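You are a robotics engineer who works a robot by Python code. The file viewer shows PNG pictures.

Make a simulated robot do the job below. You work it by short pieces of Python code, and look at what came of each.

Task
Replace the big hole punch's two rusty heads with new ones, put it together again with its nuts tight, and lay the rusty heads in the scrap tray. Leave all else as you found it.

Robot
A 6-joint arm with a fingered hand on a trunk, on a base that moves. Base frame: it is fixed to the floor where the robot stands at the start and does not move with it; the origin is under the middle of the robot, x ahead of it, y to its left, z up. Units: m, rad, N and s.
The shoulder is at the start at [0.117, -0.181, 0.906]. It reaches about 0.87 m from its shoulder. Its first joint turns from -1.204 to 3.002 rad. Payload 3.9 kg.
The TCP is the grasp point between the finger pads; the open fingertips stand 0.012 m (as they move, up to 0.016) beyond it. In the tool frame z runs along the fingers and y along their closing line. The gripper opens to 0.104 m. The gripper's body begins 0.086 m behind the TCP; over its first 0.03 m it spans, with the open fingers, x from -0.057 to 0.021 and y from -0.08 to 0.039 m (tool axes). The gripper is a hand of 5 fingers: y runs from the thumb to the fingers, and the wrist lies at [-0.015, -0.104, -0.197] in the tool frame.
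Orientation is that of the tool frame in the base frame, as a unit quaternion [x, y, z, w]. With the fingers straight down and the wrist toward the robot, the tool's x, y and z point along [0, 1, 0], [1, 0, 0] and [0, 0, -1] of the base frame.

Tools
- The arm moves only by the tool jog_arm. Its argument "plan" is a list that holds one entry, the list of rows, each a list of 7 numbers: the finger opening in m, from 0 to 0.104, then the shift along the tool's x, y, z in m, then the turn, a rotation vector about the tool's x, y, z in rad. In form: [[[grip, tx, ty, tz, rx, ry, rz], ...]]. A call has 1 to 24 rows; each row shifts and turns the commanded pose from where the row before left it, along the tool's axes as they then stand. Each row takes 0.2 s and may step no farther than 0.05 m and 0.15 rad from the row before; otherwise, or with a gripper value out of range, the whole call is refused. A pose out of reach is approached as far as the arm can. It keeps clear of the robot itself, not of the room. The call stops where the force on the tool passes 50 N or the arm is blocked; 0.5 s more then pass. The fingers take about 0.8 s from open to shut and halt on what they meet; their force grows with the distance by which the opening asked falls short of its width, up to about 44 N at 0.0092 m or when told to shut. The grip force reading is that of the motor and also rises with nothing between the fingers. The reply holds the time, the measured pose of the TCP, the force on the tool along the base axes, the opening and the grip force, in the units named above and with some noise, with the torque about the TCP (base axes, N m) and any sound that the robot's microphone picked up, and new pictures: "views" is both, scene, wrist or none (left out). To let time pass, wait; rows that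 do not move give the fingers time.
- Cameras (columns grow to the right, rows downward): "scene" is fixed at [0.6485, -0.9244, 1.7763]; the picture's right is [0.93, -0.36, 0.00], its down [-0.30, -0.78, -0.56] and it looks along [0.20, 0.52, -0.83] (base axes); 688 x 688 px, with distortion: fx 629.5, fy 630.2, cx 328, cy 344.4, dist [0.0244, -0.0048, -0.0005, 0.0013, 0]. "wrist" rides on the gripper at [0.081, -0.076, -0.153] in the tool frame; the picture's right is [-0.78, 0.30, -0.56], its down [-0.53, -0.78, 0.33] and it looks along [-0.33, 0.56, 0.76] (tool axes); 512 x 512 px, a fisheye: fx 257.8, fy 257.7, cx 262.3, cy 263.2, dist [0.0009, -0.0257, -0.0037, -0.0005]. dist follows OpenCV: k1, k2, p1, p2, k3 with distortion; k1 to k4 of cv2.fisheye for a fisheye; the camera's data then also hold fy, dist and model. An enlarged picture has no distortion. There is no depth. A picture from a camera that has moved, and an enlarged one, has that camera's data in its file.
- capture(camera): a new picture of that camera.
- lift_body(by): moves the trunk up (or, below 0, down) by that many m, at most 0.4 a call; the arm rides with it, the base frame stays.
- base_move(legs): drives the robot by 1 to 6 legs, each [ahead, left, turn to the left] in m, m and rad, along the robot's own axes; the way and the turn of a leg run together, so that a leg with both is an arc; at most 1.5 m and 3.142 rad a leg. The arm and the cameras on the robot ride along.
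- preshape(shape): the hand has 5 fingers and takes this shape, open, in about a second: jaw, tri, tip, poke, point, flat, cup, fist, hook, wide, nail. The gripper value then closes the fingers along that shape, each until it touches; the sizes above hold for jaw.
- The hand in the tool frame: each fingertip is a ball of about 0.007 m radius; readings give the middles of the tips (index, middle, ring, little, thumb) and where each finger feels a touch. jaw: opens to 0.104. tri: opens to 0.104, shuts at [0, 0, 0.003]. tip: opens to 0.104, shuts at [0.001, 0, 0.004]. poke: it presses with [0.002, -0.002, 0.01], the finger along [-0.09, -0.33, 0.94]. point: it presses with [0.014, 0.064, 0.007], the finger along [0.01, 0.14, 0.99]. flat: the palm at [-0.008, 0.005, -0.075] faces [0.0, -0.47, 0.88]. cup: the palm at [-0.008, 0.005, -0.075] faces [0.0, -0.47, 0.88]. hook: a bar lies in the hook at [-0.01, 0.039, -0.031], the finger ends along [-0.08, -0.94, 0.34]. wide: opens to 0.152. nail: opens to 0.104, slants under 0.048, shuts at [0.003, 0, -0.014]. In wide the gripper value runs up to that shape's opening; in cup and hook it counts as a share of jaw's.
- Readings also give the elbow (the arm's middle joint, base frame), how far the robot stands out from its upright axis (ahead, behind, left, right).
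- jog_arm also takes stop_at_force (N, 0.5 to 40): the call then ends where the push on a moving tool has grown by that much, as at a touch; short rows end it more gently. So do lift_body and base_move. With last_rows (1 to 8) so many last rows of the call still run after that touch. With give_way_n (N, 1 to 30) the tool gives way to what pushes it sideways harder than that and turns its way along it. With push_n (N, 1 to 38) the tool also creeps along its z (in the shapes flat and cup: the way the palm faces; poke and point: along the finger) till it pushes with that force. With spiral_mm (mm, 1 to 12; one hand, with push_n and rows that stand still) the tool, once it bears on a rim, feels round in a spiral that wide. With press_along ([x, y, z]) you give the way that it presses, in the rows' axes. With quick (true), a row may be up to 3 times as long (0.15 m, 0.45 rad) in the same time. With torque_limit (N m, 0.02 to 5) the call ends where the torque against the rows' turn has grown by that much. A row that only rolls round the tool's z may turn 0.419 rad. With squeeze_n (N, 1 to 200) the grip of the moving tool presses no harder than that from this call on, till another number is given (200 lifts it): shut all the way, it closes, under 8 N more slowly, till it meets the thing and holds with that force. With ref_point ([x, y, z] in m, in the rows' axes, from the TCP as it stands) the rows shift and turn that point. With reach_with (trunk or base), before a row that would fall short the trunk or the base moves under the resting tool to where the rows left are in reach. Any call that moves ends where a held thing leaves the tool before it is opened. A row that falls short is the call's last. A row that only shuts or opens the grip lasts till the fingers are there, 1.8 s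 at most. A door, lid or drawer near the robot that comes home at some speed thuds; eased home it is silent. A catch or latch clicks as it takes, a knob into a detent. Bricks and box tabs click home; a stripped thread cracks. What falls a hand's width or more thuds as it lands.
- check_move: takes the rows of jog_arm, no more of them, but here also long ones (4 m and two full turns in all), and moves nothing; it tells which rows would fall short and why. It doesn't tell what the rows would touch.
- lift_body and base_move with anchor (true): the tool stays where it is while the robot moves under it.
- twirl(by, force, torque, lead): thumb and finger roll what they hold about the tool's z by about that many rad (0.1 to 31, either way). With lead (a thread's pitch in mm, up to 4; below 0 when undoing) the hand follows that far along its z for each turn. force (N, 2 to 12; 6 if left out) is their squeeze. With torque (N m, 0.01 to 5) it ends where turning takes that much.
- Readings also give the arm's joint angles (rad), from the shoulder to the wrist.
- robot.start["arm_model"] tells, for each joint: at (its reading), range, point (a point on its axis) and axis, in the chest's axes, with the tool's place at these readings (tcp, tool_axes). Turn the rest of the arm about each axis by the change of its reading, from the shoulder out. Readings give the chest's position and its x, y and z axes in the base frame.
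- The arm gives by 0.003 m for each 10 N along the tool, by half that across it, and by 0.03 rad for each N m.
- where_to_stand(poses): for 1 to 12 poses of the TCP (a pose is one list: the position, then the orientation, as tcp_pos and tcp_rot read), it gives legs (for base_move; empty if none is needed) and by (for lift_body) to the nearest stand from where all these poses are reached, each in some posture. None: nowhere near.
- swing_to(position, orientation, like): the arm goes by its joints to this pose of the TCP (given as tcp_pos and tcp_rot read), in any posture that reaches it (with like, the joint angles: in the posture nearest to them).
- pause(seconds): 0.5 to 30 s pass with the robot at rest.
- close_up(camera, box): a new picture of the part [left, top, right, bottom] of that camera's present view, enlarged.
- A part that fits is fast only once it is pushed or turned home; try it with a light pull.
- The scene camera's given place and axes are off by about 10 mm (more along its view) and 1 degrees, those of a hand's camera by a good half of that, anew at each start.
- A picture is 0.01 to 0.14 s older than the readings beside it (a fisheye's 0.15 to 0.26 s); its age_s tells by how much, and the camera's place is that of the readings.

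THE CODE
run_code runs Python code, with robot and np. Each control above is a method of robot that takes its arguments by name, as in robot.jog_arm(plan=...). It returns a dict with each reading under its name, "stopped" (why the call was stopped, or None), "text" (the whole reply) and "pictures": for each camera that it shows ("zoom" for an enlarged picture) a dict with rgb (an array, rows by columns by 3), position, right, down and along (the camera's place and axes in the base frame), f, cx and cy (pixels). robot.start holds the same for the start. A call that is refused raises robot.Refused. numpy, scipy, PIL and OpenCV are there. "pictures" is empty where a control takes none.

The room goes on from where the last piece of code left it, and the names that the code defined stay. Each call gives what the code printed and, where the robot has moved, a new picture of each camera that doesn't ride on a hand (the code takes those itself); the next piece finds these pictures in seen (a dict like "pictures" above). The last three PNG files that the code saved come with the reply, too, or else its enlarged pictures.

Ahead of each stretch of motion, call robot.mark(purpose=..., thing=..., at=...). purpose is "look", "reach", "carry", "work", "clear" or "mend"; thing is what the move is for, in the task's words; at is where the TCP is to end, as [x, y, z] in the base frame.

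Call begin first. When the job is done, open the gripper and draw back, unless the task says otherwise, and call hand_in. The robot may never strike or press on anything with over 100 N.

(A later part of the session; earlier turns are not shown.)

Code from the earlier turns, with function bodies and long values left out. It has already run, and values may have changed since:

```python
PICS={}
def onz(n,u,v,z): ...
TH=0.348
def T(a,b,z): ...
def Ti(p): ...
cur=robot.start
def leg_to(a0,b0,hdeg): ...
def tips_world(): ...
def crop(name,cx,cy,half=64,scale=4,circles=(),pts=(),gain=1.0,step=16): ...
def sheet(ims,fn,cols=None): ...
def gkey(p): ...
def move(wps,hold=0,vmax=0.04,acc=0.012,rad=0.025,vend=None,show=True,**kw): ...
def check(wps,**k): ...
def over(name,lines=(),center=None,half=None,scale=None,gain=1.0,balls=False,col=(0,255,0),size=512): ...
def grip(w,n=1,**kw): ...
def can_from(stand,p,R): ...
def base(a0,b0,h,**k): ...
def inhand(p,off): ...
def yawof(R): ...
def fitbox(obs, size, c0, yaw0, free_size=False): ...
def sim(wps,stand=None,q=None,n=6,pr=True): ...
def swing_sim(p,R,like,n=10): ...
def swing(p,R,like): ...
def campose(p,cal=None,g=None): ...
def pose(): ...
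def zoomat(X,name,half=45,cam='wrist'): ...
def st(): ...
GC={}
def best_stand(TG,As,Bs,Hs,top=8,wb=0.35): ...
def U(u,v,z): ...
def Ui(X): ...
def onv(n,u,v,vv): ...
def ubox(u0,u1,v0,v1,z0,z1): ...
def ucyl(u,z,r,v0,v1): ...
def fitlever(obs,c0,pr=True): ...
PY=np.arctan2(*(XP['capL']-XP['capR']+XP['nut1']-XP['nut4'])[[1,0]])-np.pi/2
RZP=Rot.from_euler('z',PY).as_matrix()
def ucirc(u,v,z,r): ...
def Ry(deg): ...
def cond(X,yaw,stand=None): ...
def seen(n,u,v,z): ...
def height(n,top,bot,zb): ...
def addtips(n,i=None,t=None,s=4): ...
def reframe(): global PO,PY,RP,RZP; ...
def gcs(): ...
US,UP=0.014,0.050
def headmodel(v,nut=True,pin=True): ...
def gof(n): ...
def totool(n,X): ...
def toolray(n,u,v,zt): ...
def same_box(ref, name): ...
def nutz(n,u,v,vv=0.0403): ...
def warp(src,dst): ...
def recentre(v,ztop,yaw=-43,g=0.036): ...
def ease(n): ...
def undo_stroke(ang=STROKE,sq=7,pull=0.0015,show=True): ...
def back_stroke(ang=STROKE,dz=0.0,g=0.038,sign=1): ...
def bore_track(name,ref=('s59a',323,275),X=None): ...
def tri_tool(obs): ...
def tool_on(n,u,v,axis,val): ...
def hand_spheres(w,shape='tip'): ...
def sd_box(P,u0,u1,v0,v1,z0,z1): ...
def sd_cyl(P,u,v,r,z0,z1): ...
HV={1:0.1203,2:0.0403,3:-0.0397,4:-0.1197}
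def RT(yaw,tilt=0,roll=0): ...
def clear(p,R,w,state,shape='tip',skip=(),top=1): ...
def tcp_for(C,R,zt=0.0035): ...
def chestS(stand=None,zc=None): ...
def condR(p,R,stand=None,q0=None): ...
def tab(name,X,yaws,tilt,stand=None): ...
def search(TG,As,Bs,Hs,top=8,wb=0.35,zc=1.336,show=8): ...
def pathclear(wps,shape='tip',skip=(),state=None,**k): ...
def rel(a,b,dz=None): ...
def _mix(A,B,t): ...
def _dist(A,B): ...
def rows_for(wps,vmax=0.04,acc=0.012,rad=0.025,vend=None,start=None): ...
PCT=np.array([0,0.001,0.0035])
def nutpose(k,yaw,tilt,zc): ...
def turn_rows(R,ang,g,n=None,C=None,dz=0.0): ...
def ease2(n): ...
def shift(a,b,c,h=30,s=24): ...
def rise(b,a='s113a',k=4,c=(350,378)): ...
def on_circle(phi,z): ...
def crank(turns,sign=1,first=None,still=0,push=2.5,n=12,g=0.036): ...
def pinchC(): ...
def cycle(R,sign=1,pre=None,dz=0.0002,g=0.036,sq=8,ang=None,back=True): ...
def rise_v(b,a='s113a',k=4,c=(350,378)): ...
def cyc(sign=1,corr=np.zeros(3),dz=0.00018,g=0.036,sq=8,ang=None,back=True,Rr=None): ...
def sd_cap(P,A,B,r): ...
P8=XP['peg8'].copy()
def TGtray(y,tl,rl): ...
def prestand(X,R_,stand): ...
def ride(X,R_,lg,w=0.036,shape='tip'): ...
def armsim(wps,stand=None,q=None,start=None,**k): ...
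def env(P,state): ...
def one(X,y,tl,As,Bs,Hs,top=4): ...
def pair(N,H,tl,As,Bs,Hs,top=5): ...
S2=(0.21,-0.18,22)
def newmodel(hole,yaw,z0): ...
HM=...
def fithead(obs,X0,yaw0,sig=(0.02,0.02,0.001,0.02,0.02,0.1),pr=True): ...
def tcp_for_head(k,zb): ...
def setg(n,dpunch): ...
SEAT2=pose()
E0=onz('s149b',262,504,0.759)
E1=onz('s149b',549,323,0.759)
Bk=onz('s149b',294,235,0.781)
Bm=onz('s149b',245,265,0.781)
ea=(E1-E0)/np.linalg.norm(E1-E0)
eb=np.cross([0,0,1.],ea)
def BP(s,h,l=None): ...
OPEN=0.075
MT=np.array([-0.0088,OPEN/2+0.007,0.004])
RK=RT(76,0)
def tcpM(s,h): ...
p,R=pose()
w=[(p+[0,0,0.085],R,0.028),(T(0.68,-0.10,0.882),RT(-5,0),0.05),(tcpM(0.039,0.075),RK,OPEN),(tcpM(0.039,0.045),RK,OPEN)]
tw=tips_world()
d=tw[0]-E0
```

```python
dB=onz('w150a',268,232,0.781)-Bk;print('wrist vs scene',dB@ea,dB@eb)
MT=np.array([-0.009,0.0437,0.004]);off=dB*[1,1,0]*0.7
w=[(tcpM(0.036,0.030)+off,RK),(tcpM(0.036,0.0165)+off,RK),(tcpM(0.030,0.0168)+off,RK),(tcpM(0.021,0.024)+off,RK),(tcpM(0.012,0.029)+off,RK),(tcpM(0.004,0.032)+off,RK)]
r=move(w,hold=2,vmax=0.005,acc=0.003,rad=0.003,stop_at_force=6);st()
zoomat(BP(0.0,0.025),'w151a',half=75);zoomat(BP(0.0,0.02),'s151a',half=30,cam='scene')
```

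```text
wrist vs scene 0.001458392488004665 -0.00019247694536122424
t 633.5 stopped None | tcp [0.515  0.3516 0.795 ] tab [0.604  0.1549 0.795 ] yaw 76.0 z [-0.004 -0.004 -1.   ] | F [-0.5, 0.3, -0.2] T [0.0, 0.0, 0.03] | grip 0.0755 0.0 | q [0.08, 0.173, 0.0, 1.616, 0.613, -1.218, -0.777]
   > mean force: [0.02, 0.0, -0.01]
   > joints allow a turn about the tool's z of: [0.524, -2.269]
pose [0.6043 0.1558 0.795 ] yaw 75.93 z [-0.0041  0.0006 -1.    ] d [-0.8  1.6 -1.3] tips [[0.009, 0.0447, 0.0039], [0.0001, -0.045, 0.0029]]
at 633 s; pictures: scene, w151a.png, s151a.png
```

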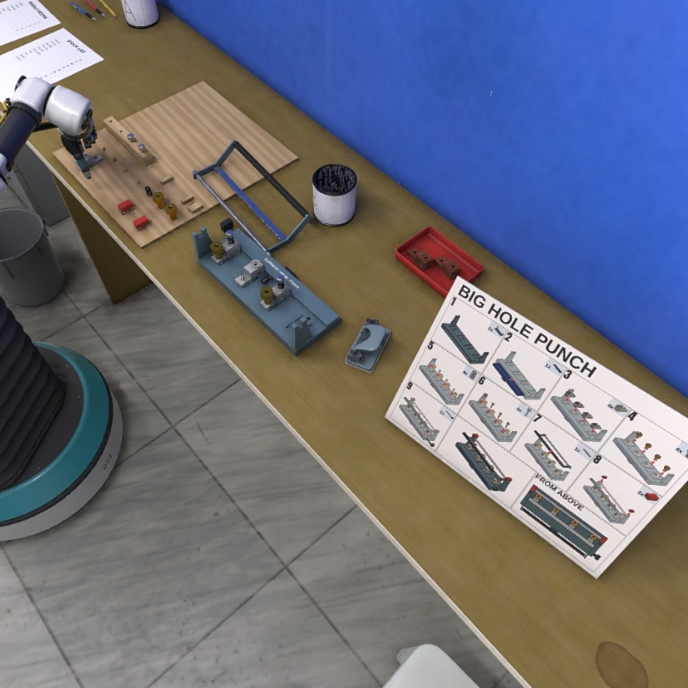

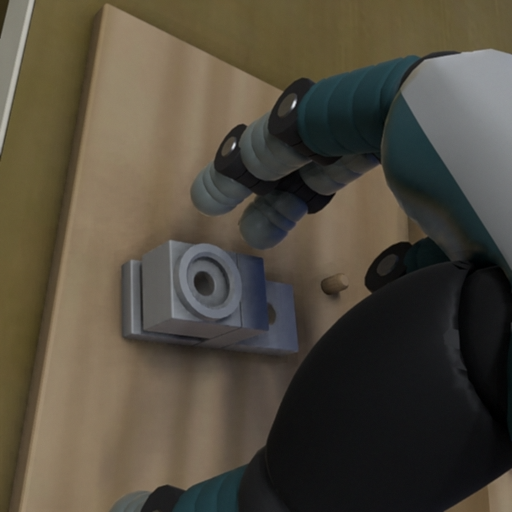

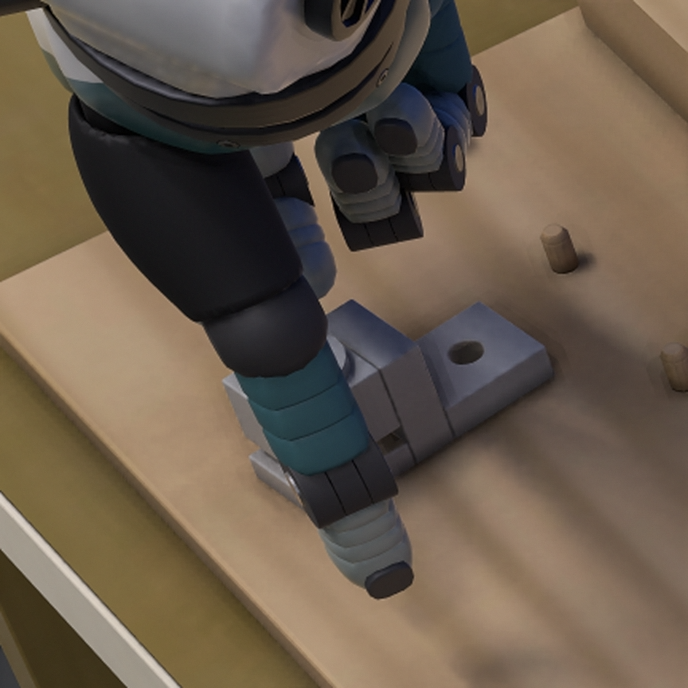

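```python
HM.update({'fL':(0.0462,0.0107,0.0243),'fR':(0.0462,-0.0107,0.0243),'bL':(0.0137,0.0107,0.0243),'bR':(0.0137,-0.0107,0.0243),'tL':(-0.012,0.0108,0.007),'tR':(-0.012,-0.0108,0.007)})
obs=[('w151a','ring',210,281),('w151a','fR',171,240),('w151a','fL',172,319),('w151a','bR',264,257),('w151a','bL',268,330),('w151a','tR',293,284),
     ('s151a','hole',465,352),('s151a','tR',481,302),('s151a','tL',546,346),('s151a','bR',351,299),('s151a','bL',417,342)]
X,Rh_=fithead(obs,T(0.643,0.185,0.7595),TH+np.pi+np.radians(8),sig=(0.02,0.02,0.001,0.003,0.003,0.2))
yh=np.degrees(np.arctan2(-Rh_[1,0],-Rh_[0,0])-TH);print(yh)
RN4=RT(90+yh,20);N4=X+Rh_@np.array([0.030,0,0.0178])-RN4@PCT
p,R=pose()
w=[(p+[0,0,0.018],R,0.075),(N4+[0,0,0.04],RN4,0.045),(N4+[0,0,0.028],RN4,0.030)]
armsim(w+[(N4,RN4)],vmax=0.02,acc=0.007);check(w+[(N4,RN4)],vmax=0.02,acc=0.007)
print([(y,clear(U(0.044,HV[4],0.7918)-RT(-88,y)@PCT,RT(-88,y),0.028,{2:'h',4:''},'tri',top=2)) for y in (20,23,26)])
```

```text
head origin table [0.6442 0.1813 0.7608] punch [-0.0081  0.5763  0.7608] roll,pitch,yaw [ 0.01 -0.06  0.98] res [-1.5 -0.8 -2.2  0.1 -0.4 -1.1 -1.1  1.   1.   0.6 -2.   1.1  0.9  0.6 -1.3 -1.5 -0.8 -0.4  2.  -2.3  1.3  0.1]
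8.984186180897083
rows 13 sheet 0.820 sv 0.091 body 0.14 dq 0.07 lowest joint 0.931 [ 0.07  0.12  0.    1.58  0.62 -1.11 -1.35]
13 every row is in reach
fingertips at the last pose, as now bent (base frame): [[0.489, 0.409, 0.775], [0.504, 0.416, 0.782], [0.524, 0.369, 0.844], [0.532, 0.371, 0.853], [0.54, 0.334, 0.78]]
[(20, [(5.1, 'platform', 'index'), (5.7, 'upR', 'middle')]), (23, [(4.9, 'platform', 'index'), (6.0, 'upR', 'middle')]), (26, [(4.9, 'platform', 'index'), (6.1, 'base', 'index')])]
at 633 s; pictures: scene
```

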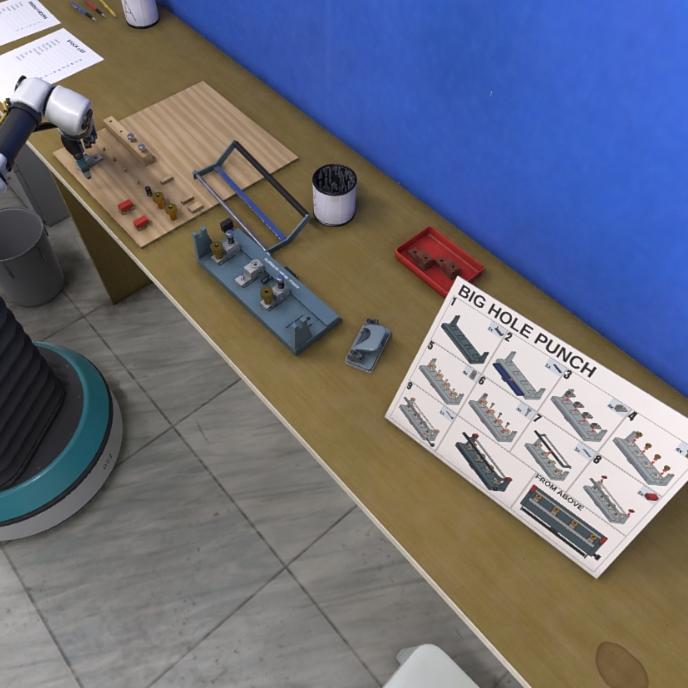

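```python
N4=X+Rh_@np.array([0.030,0,0.0165])-RN4@PCT
robot.mark(purpose='reach',thing='second new head',at=[float(x) for x in N4])
w=[(p+[0,0,0.018],R,0.07),(N4+[0,0,0.04],RN4,0.04),(N4+[0,0,0.028],RN4,0.030)]
move(w,hold=2,vmax=0.025,acc=0.008,rad=0.01,vend=0.005);st();print(cur['fingertips'])
zoomat(X+Rh_@np.array([0.025,0,0.025]),'w152a',half=65);zoomat(X+Rh_@np.array([0.02,0,0.025]),'s152a',half=26,cam='scene')
LN=newmodel(X,TH+np.pi+np.radians(yh),0.760)
sheet([over('w152a',LN,gain=1.3,balls=True),over('s152a',LN,gain=1.3,balls=True,size=688)],'o.png')
p,R=pose();print(Rh_.T@(p+R@PCT-X))
```

```text
t 636.3 stopped None | tcp [0.5176 0.3737 0.8083] tab [0.614  0.1748 0.8083] yaw 99.0 z [ 0.299  0.165 -0.94 ] | F [0.4, -0.1, -0.7] T [0.04, 0.0, -0.04] | grip 0.0277 0.1 | q [0.056, 0.124, 0.0, 1.684, 0.595, -1.185, -1.292]
   > mean force: [-0.16, 0.29, 0.07]
   > joints allow a turn about the tool's z of: [0.524, -1.92]
pose [0.6145 0.1757 0.809 ] yaw 98.89 z [ 0.3375  0.0515 -0.9399] d [-2.9  1.  -0.9] tips [[0.009, 0.0218, 0.0038], [0.0003, -0.0219, 0.0041]]
[[0.009, 0.0218, 0.0038], [-0.0094, 0.0221, 0.0041], [-0.024, -0.0073, -0.0552], [-0.0355, -0.0075, -0.0617], [0.0003, -0.0219, 0.0041]]
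[ 0.0291 -0.0001  0.0449]
at 636 s; pictures: scene, w152a.png, s152a.png, o.png
```

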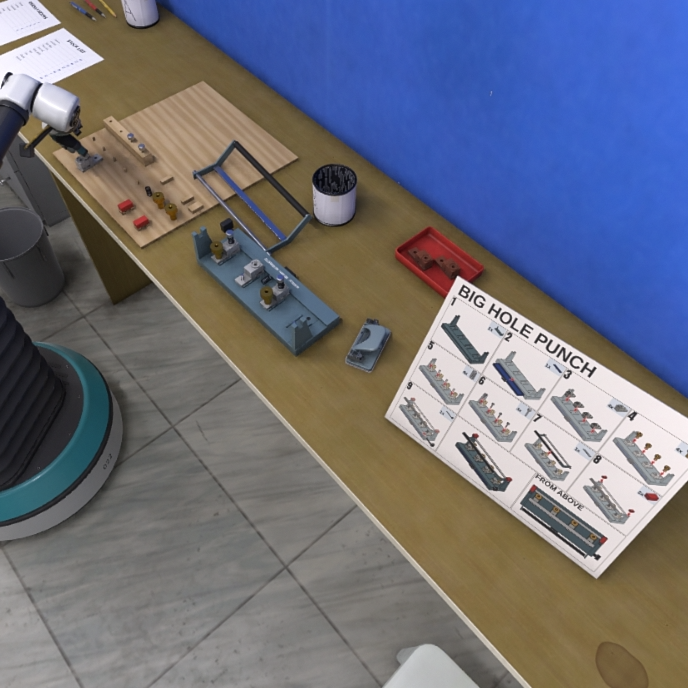

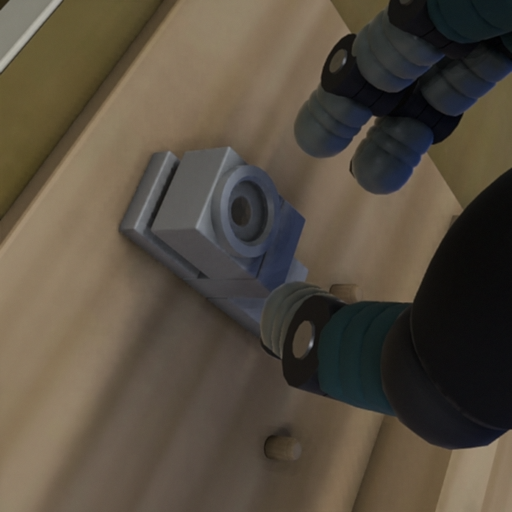

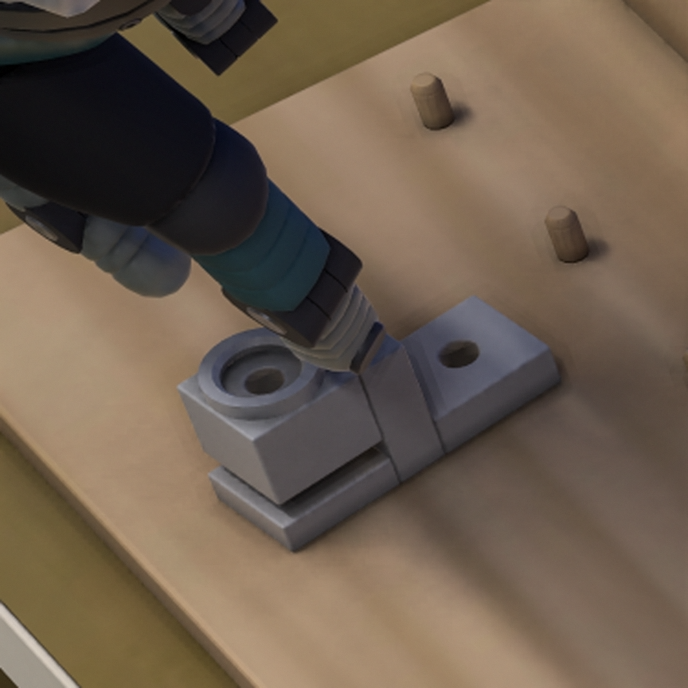

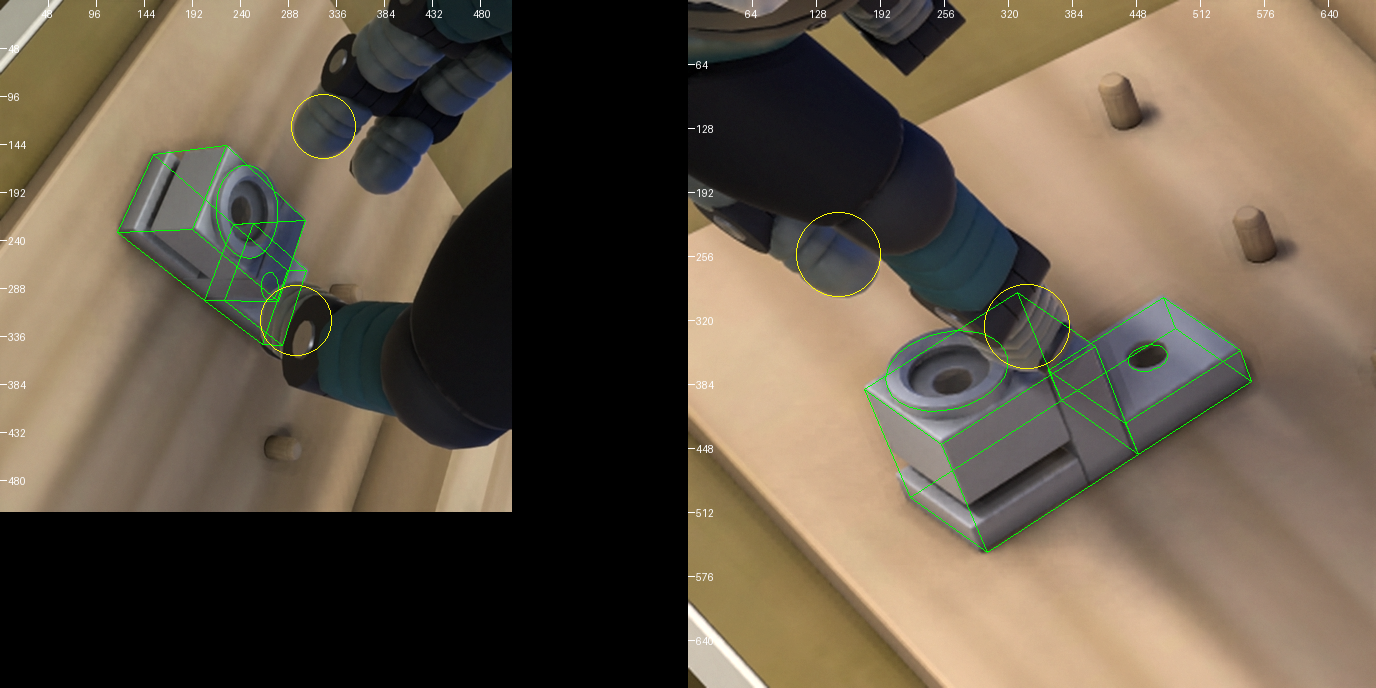

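```python
r=move([(N4,RN4)],vmax=0.005,acc=0.003,stop_at_force=4)
if not r['stopped']:
    grip(0.0,squeeze_n=10);st();print(cur['fingertips'])
    zoomat(X+Rh_@np.array([0.025,0,0.02]),'w153a',half=55);zoomat(X+Rh_@np.array([0.02,0,0.025]),'s153a',half=26,cam='scene')
    sheet([over('w153a',LN,gain=1.5,size=1024),over('s153a',LN,gain=1.3,size=688)],'o.png')
```

```text
t 638.2 stopped None | tcp [0.516  0.3726 0.7808] tab [0.6121 0.1743 0.7808] yaw 99.5 z [ 0.299  0.172 -0.939] | F [-0.2, 0.3, 0.6] T [0.0, -0.01, 0.01] | grip 0.0289 0.0 | q [0.058, 0.12, 0.0, 1.593, 0.623, -1.11, -1.36]
   > joints allow a turn about the tool's z of: [0.524, -1.92]
t 639.6 stopped None | tcp [0.5162 0.3727 0.7805] tab [0.6124 0.1743 0.7805] yaw 99.4 z [ 0.299  0.17  -0.939] | F [0.2, 0.7, -0.2] T [0.04, -0.01, 0.01] | grip 0.0199 10.0 | q [0.058, 0.12, 0.0, 1.592, 0.623, -1.11, -1.36]
   > mean force: [-0.12, 0.34, -0.07]
   > touch: [[0.0088, 0.0105, 0.0041], [-0.0073, 0.0125, 0.0032], -, -, [0.0008, -0.01, 0.0027]]
   > joints allow a turn about the tool's z of: [0.524, -1.92]
pose [0.6128 0.1753 0.7809] yaw 99.39 z [ 0.3405  0.0599 -0.9383] d [-2.1  0.9 -1.5] tips [[0.0086, 0.0166, 0.0038], [0.0004, -0.0153, 0.0024]]
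[[0.0086, 0.0166, 0.0038], [-0.0083, 0.0172, 0.0047], [-0.0252, -0.0068, -0.0618], [-0.0368, -0.0067, -0.0665], [0.0004, -0.0153, 0.0024]]
at 640 s; pictures: scene, w153a.png, s153a.png
```

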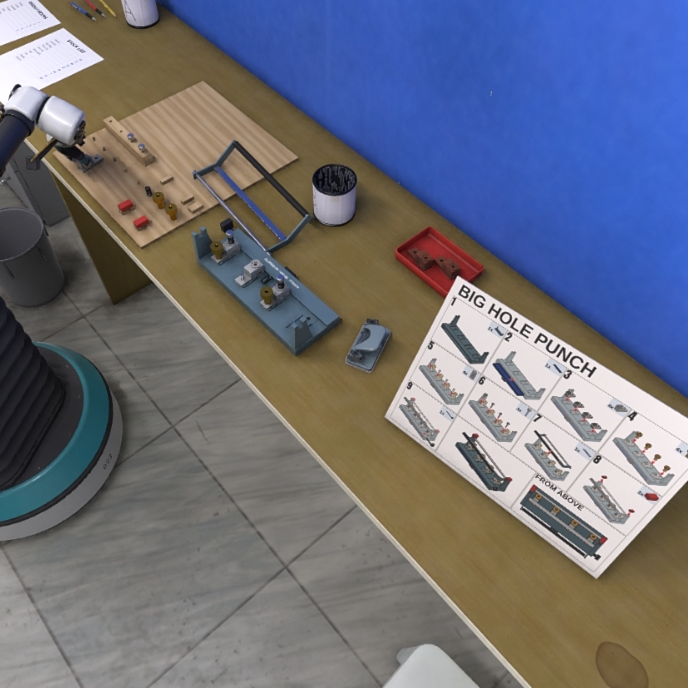

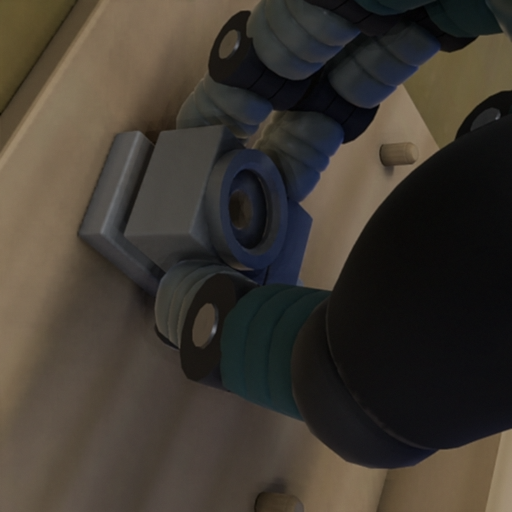

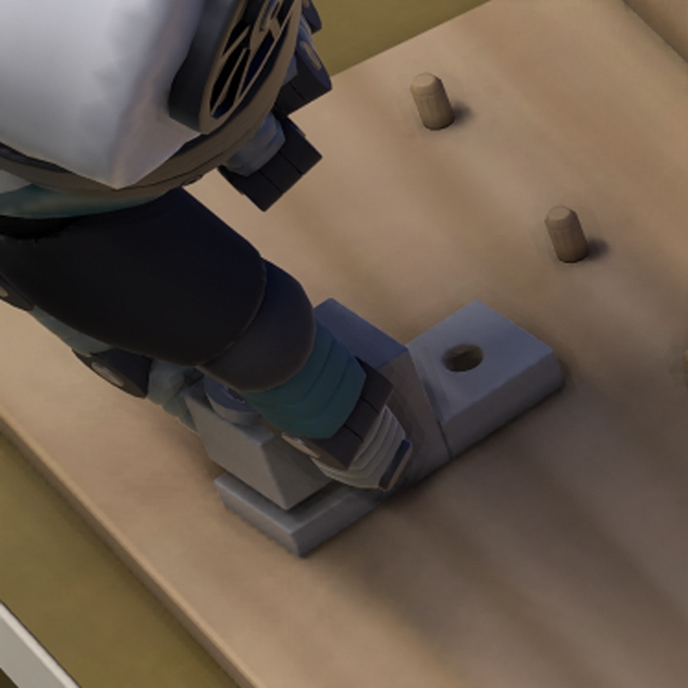

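```python
obs=[('w153a','ring',251,208),('w153a','fR',222,126),('w153a','fL',185,226),('w153a','bR',313,220),('w153a','fbL',78,235),
     ('s153a','hole',463,357),('s153a','tR',478,300),('s153a','tL',554,352),('s153a','bR',329,298),('s153a','bL',407,348),('s153a','fbL',302,558)]
X,Rh_=fithead(obs,X,TH+np.pi+np.radians(yh),sig=(0.02,0.02,0.001,0.01,0.01,0.2))
p,R=pose();HT=(R.T@(X-p),R.T@Rh_);print(HT[0].round(4))
pH,RH=tcp_for_head(4,0.8005);print(Ui(pH),np.degrees(yawof(RH)-TH),Ti(RH[:,2]))
ph,Rh=prestand(pH+[0,0,0.075],RH,S2)
w=[(p+[0,0,0.085],R),((p+ph)/2*[1,1,0]+[0,0,0.895],RT(10,20)),(ph,Rh)]
print(Ti(ph),np.degrees(yawof(Rh)-TH));armsim(w,vmax=0.044);print(pathclear(w,'tri',vmax=0.044));check(w,vmax=0.044)
print(leg_to(*S2),ride(ph,Rh,leg_to(*S2),0.018,'tri'))
```

```text
head origin table [0.6443 0.1801 0.7603] punch [-0.008   0.5751  0.7603] roll,pitch,yaw [0.32 0.88 0.2 ] res [ 0.4 -2.2  0.4 -2.1  2.   4.3  0.3 -0.3 -2.  -1.1 -0.3  2.7  0.  -1.1 -0.2 -1.8  2.4 -0.6 -0.1  1.1 -0.9  0.8]
[-0.0228 -0.0005  0.0304]
[ 0.0456 -0.1198  0.8216] -87.75955667139816 [-0.3307 -0.0219 -0.9435]
[ 0.6897 -0.1257  0.8966] -75.61127208160111
rows 26 sheet 0.702 sv 0.082 body 0.05 dq 0.15 lowest joint 0.941 [ 0.37  0.41  0.    1.22 -0.26 -2.    1.5 ]
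(26, (14.5, 'board', 'index'))
26 every row is in reach
fingertips at the last pose, as now bent (base frame): [[0.7, 0.118, 0.891], [0.688, 0.107, 0.897], [0.676, 0.13, 0.964], [0.67, 0.124, 0.973], [0.673, 0.137, 0.896]]
[-0.04717790256865783, -0.2830497475281247, -0.2120275645612475] (((45.3, 'upL', 'thumb'), np.float64(0.152)), np.float64(0.21))
at 640 s; pictures: scene
```

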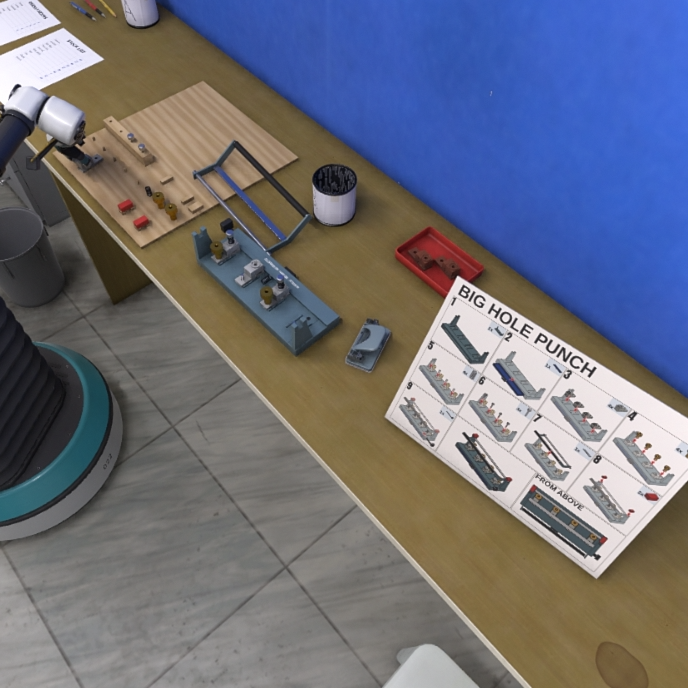

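```python
for s in [(0.21,-0.18,22),(0.21,-0.14,22),(0.20,-0.14,20),(0.23,-0.12,16),(0.22,-0.10,20),(0.19,-0.17,24)]:
    o=[]
    for X_,R_ in ((pH+[0,0,0.06],RH),(pH,RH),(pH+[0,0,-0.028],RH),nutpose(4,-47,30,0.812),nutpose(4,35,30,0.812),(P8+[0,0,0.02],RT(120,30))):
        sv,bd,q=condR(X_,R_,s);o.append('%.3f/%.2f/q6 %.2f'%(sv,bd,q[5]))
    print(s,o)
```

```text
(0.21, -0.18, 22) ['0.082/0.54/q6 -1.97', '0.072/0.51/q6 -1.79', '0.063/0.50/q6 -1.69', '0.098/0.34/q6 -1.57', '0.054/0.47/q6 -0.52', '0.096/0.02/q6 -1.32']
(0.21, -0.14, 22) ['0.076/0.62/q6 -1.93', '0.067/0.57/q6 -1.74', '0.058/0.56/q6 -1.63', '0.094/0.42/q6 -1.53', '0.039/0.56/q6 -0.40', '0.094/0.10/q6 -1.33']
(0.2, -0.14, 20) ['0.075/0.60/q6 -1.88', '0.060/0.57/q6 -1.68', '0.047/0.56/q6 -1.57', '0.093/0.41/q6 -1.50', '0.049/0.55/q6 -0.45', '0.096/0.09/q6 -1.34']
(0.23, -0.12, 16) ['0.081/0.56/q6 -1.89', '0.069/0.52/q6 -1.70', '0.059/0.51/q6 -1.60', '0.097/0.37/q6 -1.48', '0.049/0.54/q6 -0.43', '0.097/0.02/q6 -1.40']
(0.22, -0.1, 20) ['0.073/0.65/q6 -1.88', '0.064/0.61/q6 -1.68', '0.054/0.60/q6 -1.58', '0.092/0.46/q6 -1.48', '0.028/0.62/q6 -0.29', '0.093/0.14/q6 -1.35']
(0.19, -0.17, 24) ['0.075/0.61/q6 -1.93', '0.063/0.57/q6 -1.74', '0.051/0.56/q6 -1.63', '0.093/0.41/q6 -1.55', '0.048/0.53/q6 -0.48', '0.094/0.10/q6 -1.29']
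at 640 s; pictures: none, as the robot has not moved
```

```python
S2=(0.208,-0.15,20)
robot.mark(purpose='carry',thing='second new head',at=[float(x) for x in tcp_for_head(4,0.774)[0]])
ph,Rh=prestand(pH+[0,0,0.072],RH,S2)
w=[(p+[0,0,0.08],R),((p+ph)/2*[1,1,0]+[0,0,0.892],RT(10,20)),(ph,Rh)]
armsim(w,vmax=0.0445,acc=0.015);print(ride(ph,Rh,leg_to(*S2),0.018,'tri'),len(rows_for(w,vmax=0.0445,acc=0.015)))
r=move(w,vmax=0.0445,acc=0.015)
if not r['stopped']:
    base(*S2);st()
    zoomat(pose()[0]+[0,0,-0.01],'w154a',half=75)
    w=[(pH+[0,0,0.045]+RZP@np.array([0,0.002,0]),RH),(pH,RH)];print(pathclear(w,'tri'));check(w)
```

```text
rows 24 sheet 0.691 sv 0.079 body 0.07 dq 0.15 lowest joint 0.945 [ 0.41  0.42  0.    1.14 -0.27 -1.94  1.46]
(((45.2, 'upR', 'middle'), np.float64(0.208)), np.float64(0.208)) 24
t 644.9 stopped None | tcp [0.7099 0.1134 0.8957] tab [ 0.706  -0.1355  0.8957] yaw -73.8 z [-0.261 -0.211 -0.942] | F [0.1, -1.3, -0.5] T [0.0, -0.03, 0.0] | grip 0.0199 10.1 | q [0.401, 0.424, 0.0, 1.168, -0.274, -1.957, 1.466]
   > touch: [[0.0091, 0.0119, 0.0036], [-0.0089, 0.0118, 0.003], -, -, [0.0006, -0.0095, 0.0026]]
   > joints allow a turn about the tool's z of: [0.175, -2.967]
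t 647.1 stopped None | tcp [ 0.853  -0.2382  0.8949] tab [ 0.7206 -0.5148  0.8949] yaw -88.0 z [-0.303 -0.137 -0.943] | F [0.2, -0.2, -1.2] T [0.04, 0.0, -0.01] | grip 0.0199 10.1 | q [0.398, 0.419, 0.0, 1.178, -0.279, -1.962, 1.466]
   > touch: [[0.0091, 0.0116, 0.0037], [-0.0091, 0.0126, 0.0039], -, -, [0.0, -0.01, 0.0025]]
stand [ 0.2042 -0.1498] 19.6
pose [ 0.7198 -0.5145  0.895 ] yaw -88.03 z [-0.3319 -0.0257 -0.943 ] d [-1.1 -1.9 -0.5] tips [[0.0086, 0.0166, 0.0038], [0.0004, -0.0153, 0.0024]]
(5, (13.0, 'upR', 'ring'))
5 every row is in reach
fingertips at the last pose, as now bent (base frame): [[0.866, -0.248, 0.816], [0.851, -0.255, 0.821], [0.85, -0.232, 0.893], [0.84, -0.235, 0.9], [0.847, -0.221, 0.82]]
at 647 s; pictures: scene, w154a.png
```

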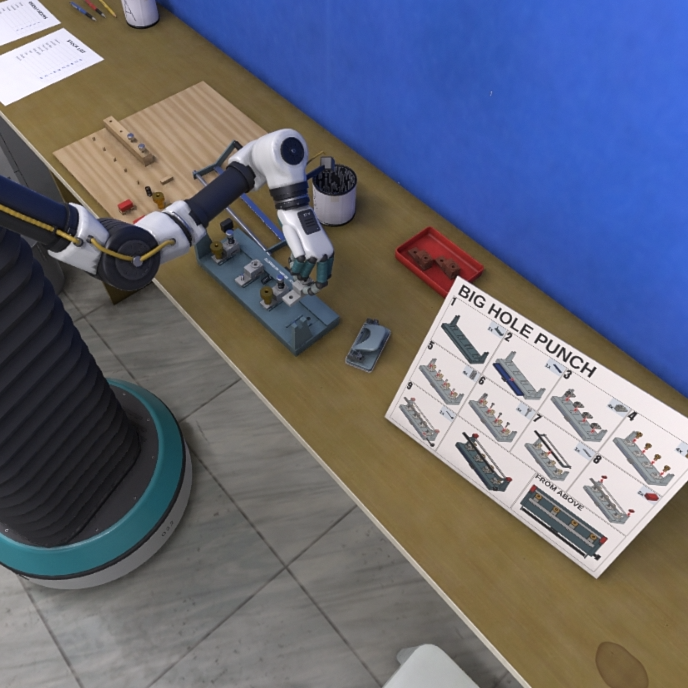

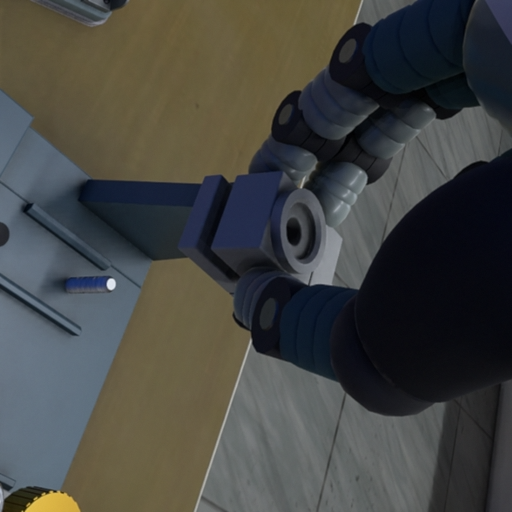

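```python
move(w,hold=2,vmax=0.02,acc=0.005);st()
zoomat(U(0.035,HV[4],0.80),'w155a',half=65);zoomat(U(0.03,HV[4],0.805),'s155a',half=28,cam='scene')
p,R=pose();Xh=p+R@HT[0];print(Ui(Xh))
LN=newmodel(Xh,PY,Xh[2])+ucirc(US,HV[4],0.774,0.003)+ucirc(US,HV[4],0.796,0.003)+ucirc(UP,HV[4],0.774,0.0038)
sheet([over('w155a',LN,gain=1.8,size=1024),over('s155a',LN,gain=1.3,size=688)],'o.png')
```

```text
t 649.6 stopped None | tcp [ 0.8527 -0.2365  0.8234] tab [ 0.7209 -0.5131  0.8234] yaw -87.6 z [-0.301 -0.134 -0.944] | F [0.2, 0.3, -1.7] T [0.0, 0.01, -0.03] | grip 0.0191 9.4 | q [0.435, 0.367, 0.0, 0.902, -0.302, -1.726, 1.548]
   > mean force: [0.17, -0.09, -1.03]
   > touch: [[0.009, 0.0116, 0.0036], [-0.0092, 0.0104, 0.003], -, -, [-0.0003, -0.0111, 0.0032]]
   > joints allow a turn about the tool's z of: [0.349, -2.618]
pose [ 0.7204 -0.5127  0.8232] yaw -87.52 z [-0.3305 -0.0226 -0.9435] d [ 0.  -1.8 -0.6] tips [[0.0086, 0.0166, 0.0038], [-0.0003, -0.0156, 0.0031]]
[ 0.0118 -0.12    0.8021]
at 650 s; pictures: scene, w155a.png, s155a.png
```

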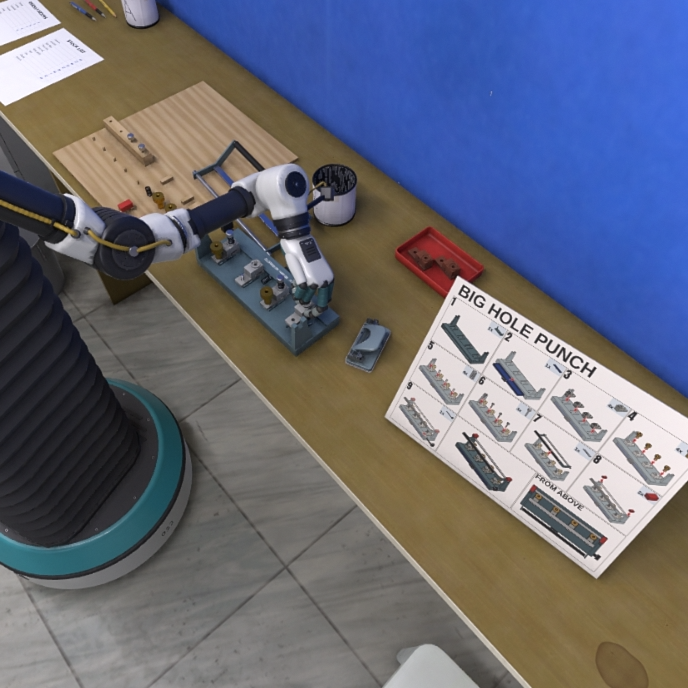

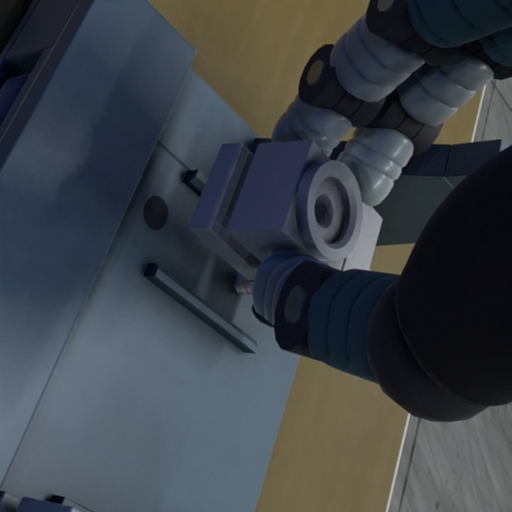

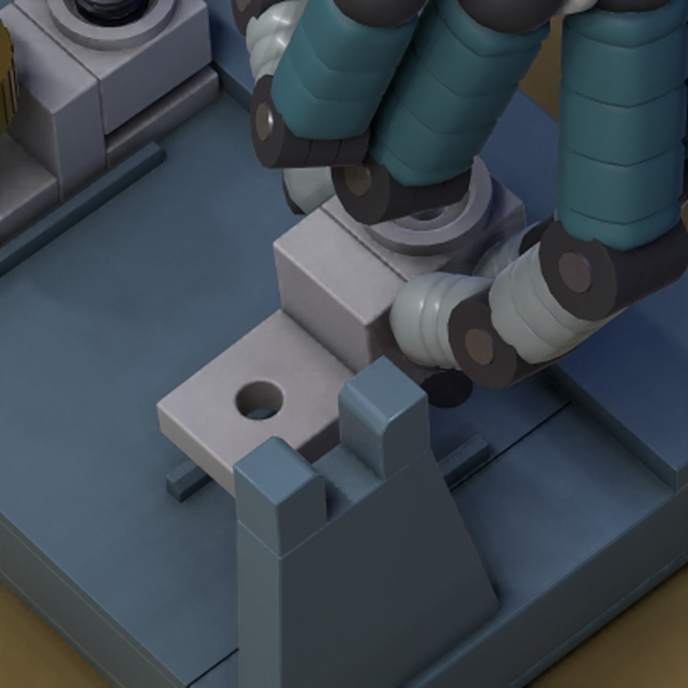

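```python
dw=Ui(onz('w155a',155,212,0.774));sw=Ui(onz('w155a',241,285,0.774));print('die wrist',dw.round(4),'stud wrist',sw.round(4),'die scene',Ui(onz('s155a',447,387,0.774)).round(4))
zoomat(U(0.03,HV[4],0.78),'tmp',half=28,cam='scene')
print('earlier scene view of seat 4:',[Ui(onz('s155a',u,v,0.777)).round(4) for u,v in ((172,480),(482,441))])
setg('w155a',(0.0497-dw[0],-0.1197-dw[1],0))
obs=[('w155a','ring',333,210),('w155a','fR',310,142),('w155a','fL',272,232),('w155a','bR',383,218),('w155a','fbL',191,227),('w155a','fbR',222,145),
     ('s155a','hole',259,400),('s155a','tL',158,405),('s155a','bL',273,241),('s155a','bR',364,329),('s155a','fR',525,206)]
X,Rh_=fithead(obs,Xh,PY,sig=(0.02,0.02,0.003,0.05,0.05,0.1))
LN=newmodel(X,PY,X[2])+ucirc(US,HV[4],0.774,0.003)+ucirc(US,HV[4],0.796,0.003)+ucirc(UP,HV[4],0.774,0.0038)
sheet([over('w155a',LN,gain=1.8,center=(260,225),half=128,size=768),over('s155a',LN,gain=1.3,size=688)],'o.png')
```

```text
die wrist [ 0.0471 -0.1218  0.774 ] stud wrist [ 0.0102 -0.1215  0.774 ] die scene [ 0.0499 -0.1194  0.774 ]
earlier scene view of seat 4: [array([ 0.0048, -0.1052,  0.777 ]), array([ 0.0457, -0.1327,  0.777 ])]
head origin table [ 0.6892 -0.5139  0.7992] punch [ 0.0122 -0.1201  0.7992] roll,pitch,yaw [-1.46 -0.43  0.96] res [-2.4 -2.7 -2.1 -1.9  5.5 -4.2 -1.  -1.3 -3.3  0.7 -0.  -1.5  0.1  1.7 -3.7  0.5 -1.7  3.1  0.7 -5.4 -3.5 -1.2]
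at 650 s; pictures: tmp.png, o.png
```

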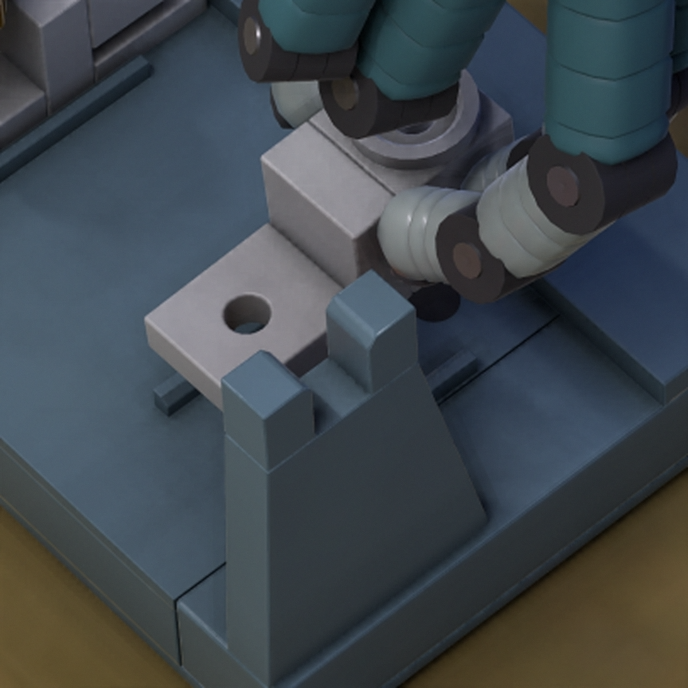

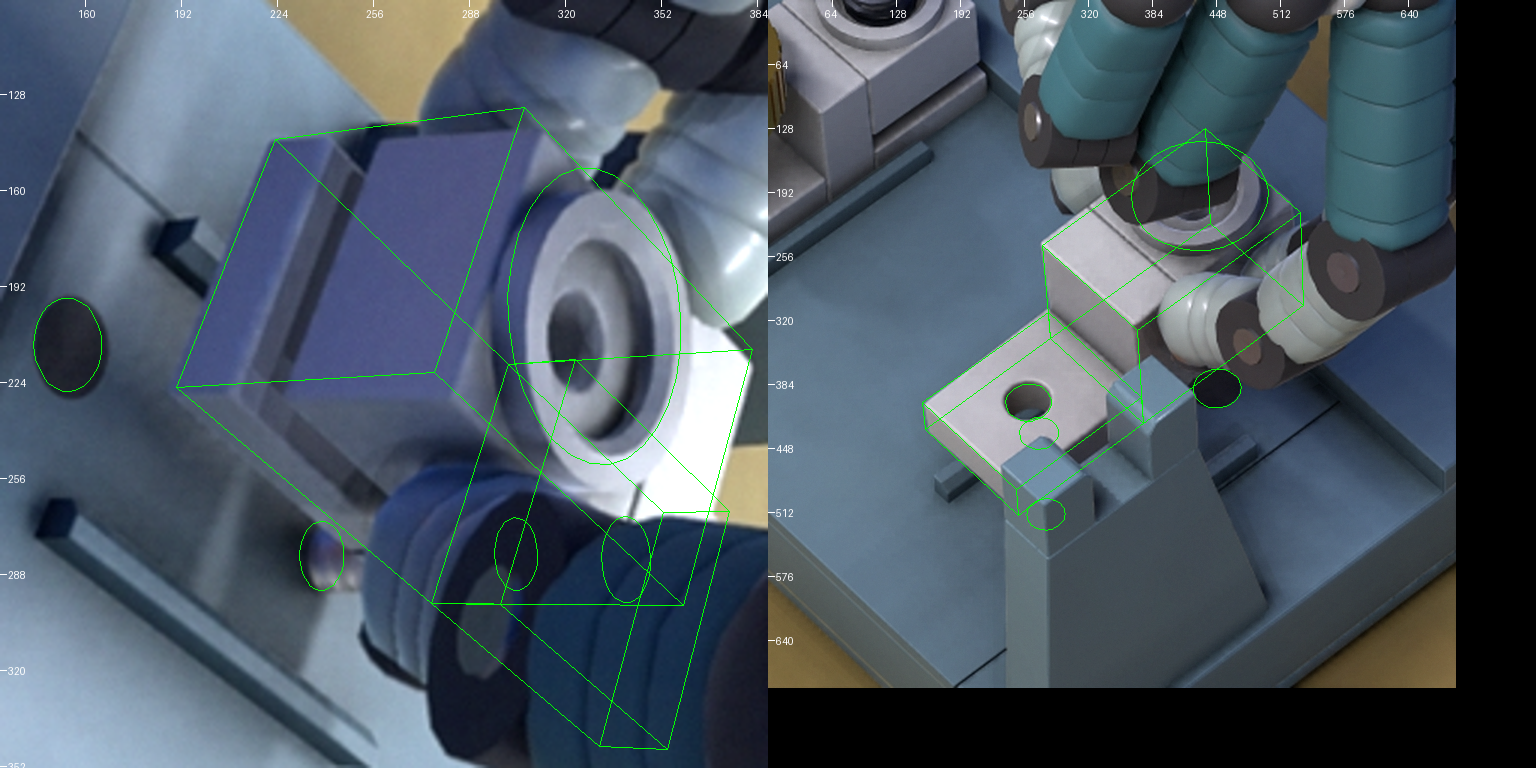

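```python
import inspect
st()
```

```text
pose [ 0.7204 -0.5127  0.8232] yaw -87.52 z [-0.3305 -0.0226 -0.9435] d [ 0.  -1.8 -0.6] tips [[0.0086, 0.0166, 0.0038], [-0.0003, -0.0156, 0.0031]]
at 650 s; pictures: none, as the robot has not moved
```

```python
print(HM); print(HT)
Xs=U(US,HV[4],0.80)
zoomat(Xs,'s160a',half=36,cam='scene'); zoomat(U(0.03,HV[4],0.80),'w160a',half=70)
print(GC.get(gkey(PICS['w160a'])))
a=over('s160a',ucirc(US,HV[4],0.796,0.003)+ucirc(US,HV[4],0.774,0.003),size=700)
b=over('w160a',ucirc(US,HV[4],0.796,0.003)+ucirc(US,HV[4],0.774,0.003),size=700)
print(a.size,b.size)
sheet([a,b],'o.png')
```

```text
{'ring': (0.036, 0, 0.0274), 'hole': (0, 0, 0.007), 'fL': (0.0462, 0.0107, 0.0243), 'fR': (0.0462, -0.0107, 0.0243), 'bL': (0.0137, 0.0107, 0.0243), 'bR': (0.0137, -0.0107, 0.0243), 'ftL': (0.0475, 0.011, 0.0065), 'ftR': (0.0475, -0.011, 0.0065), 'fbL': (0.0475, 0.011, 0.0), 'fbR': (0.0475, -0.011, 0.0), 'tL': (-0.012, 0.0108, 0.007), 'tR': (-0.012, -0.0108, 0.007), 'tbL': (-0.012, 0.011, 0), 'tbR': (-0.012, -0.011, 0)}
(array([-0.0228, -0.0005,  0.0304]), array([[ 0.9435,  0.0002, -0.3313],
       [ 0.0036, -0.9999,  0.0095],
       [-0.3312, -0.0101, -0.9435]]))
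[0.     0.     0.     0.0016 0.0029 0.    ]
(688, 688) (512, 512)
at 650 s; pictures: s160a.png, w160a.png, o.png
```

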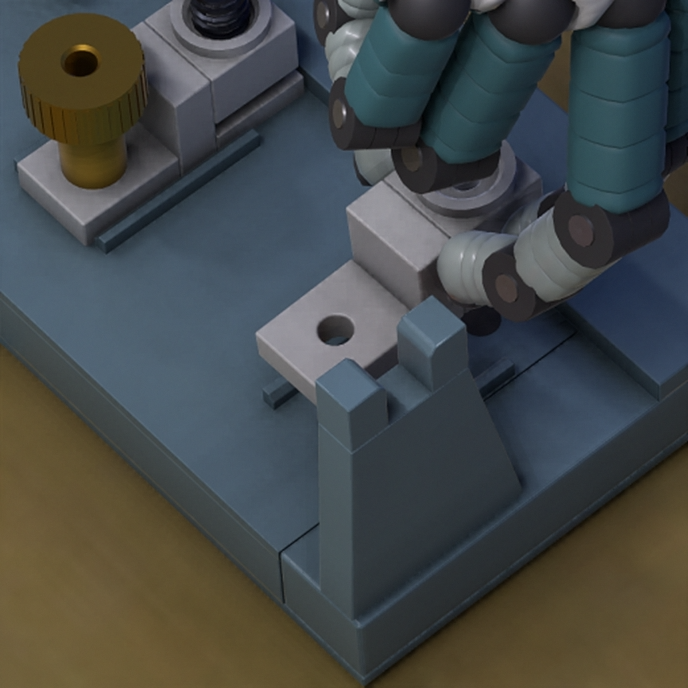

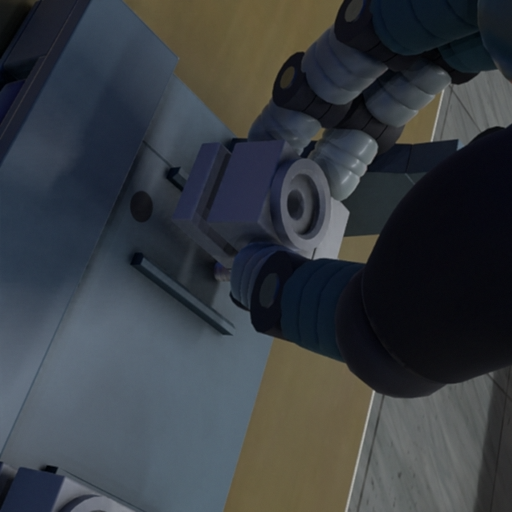

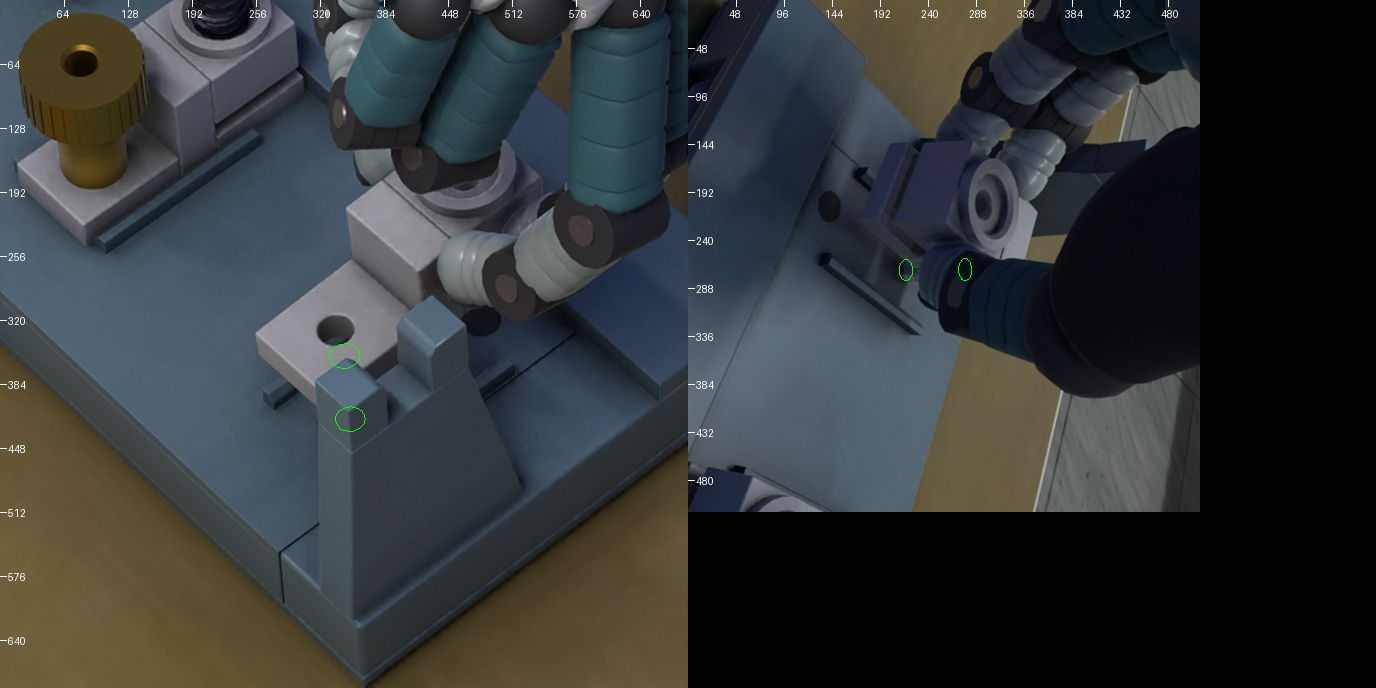

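```python
for z in (0.805,0.806,0.807,0.808,0.809,0.81): print(z,Ui(onz('s160a',335.5,329.7,z)).round(4))
# references in the same picture
print('nut3 bore',Ui(onz('s160a',80,60,0.8158)).round(4))
print('die mark',Ui(onz('s160a',481,320,0.774)).round(4))
print('die wrist',Ui(onz('w160a',141.5,206.5,0.774)).round(4))
print('stud base wrist',Ui(onz('w160a',221,270,0.774)).round(4))
a=crop('w160a',250,220,110,4,gain=2.0);b=crop('s160a',400,300,170,2,gain=1.2)
sheet([a,b],'o.png')
```

```text
0.805 [ 0.013  -0.1189  0.805 ]
0.806 [ 0.0125 -0.1195  0.806 ]
0.807 [ 0.0121 -0.1201  0.807 ]
0.808 [ 0.0117 -0.1206  0.808 ]
0.809 [ 0.0112 -0.1212  0.809 ]
0.81 [ 0.0108 -0.1218  0.81  ]
nut3 bore [ 0.0141 -0.0393  0.8158]
die mark [ 0.0498 -0.1193  0.774 ]
die wrist [ 0.0493 -0.1197  0.774 ]
stud base wrist [ 0.0126 -0.1203  0.774 ]
at 650 s; pictures: o.png
```

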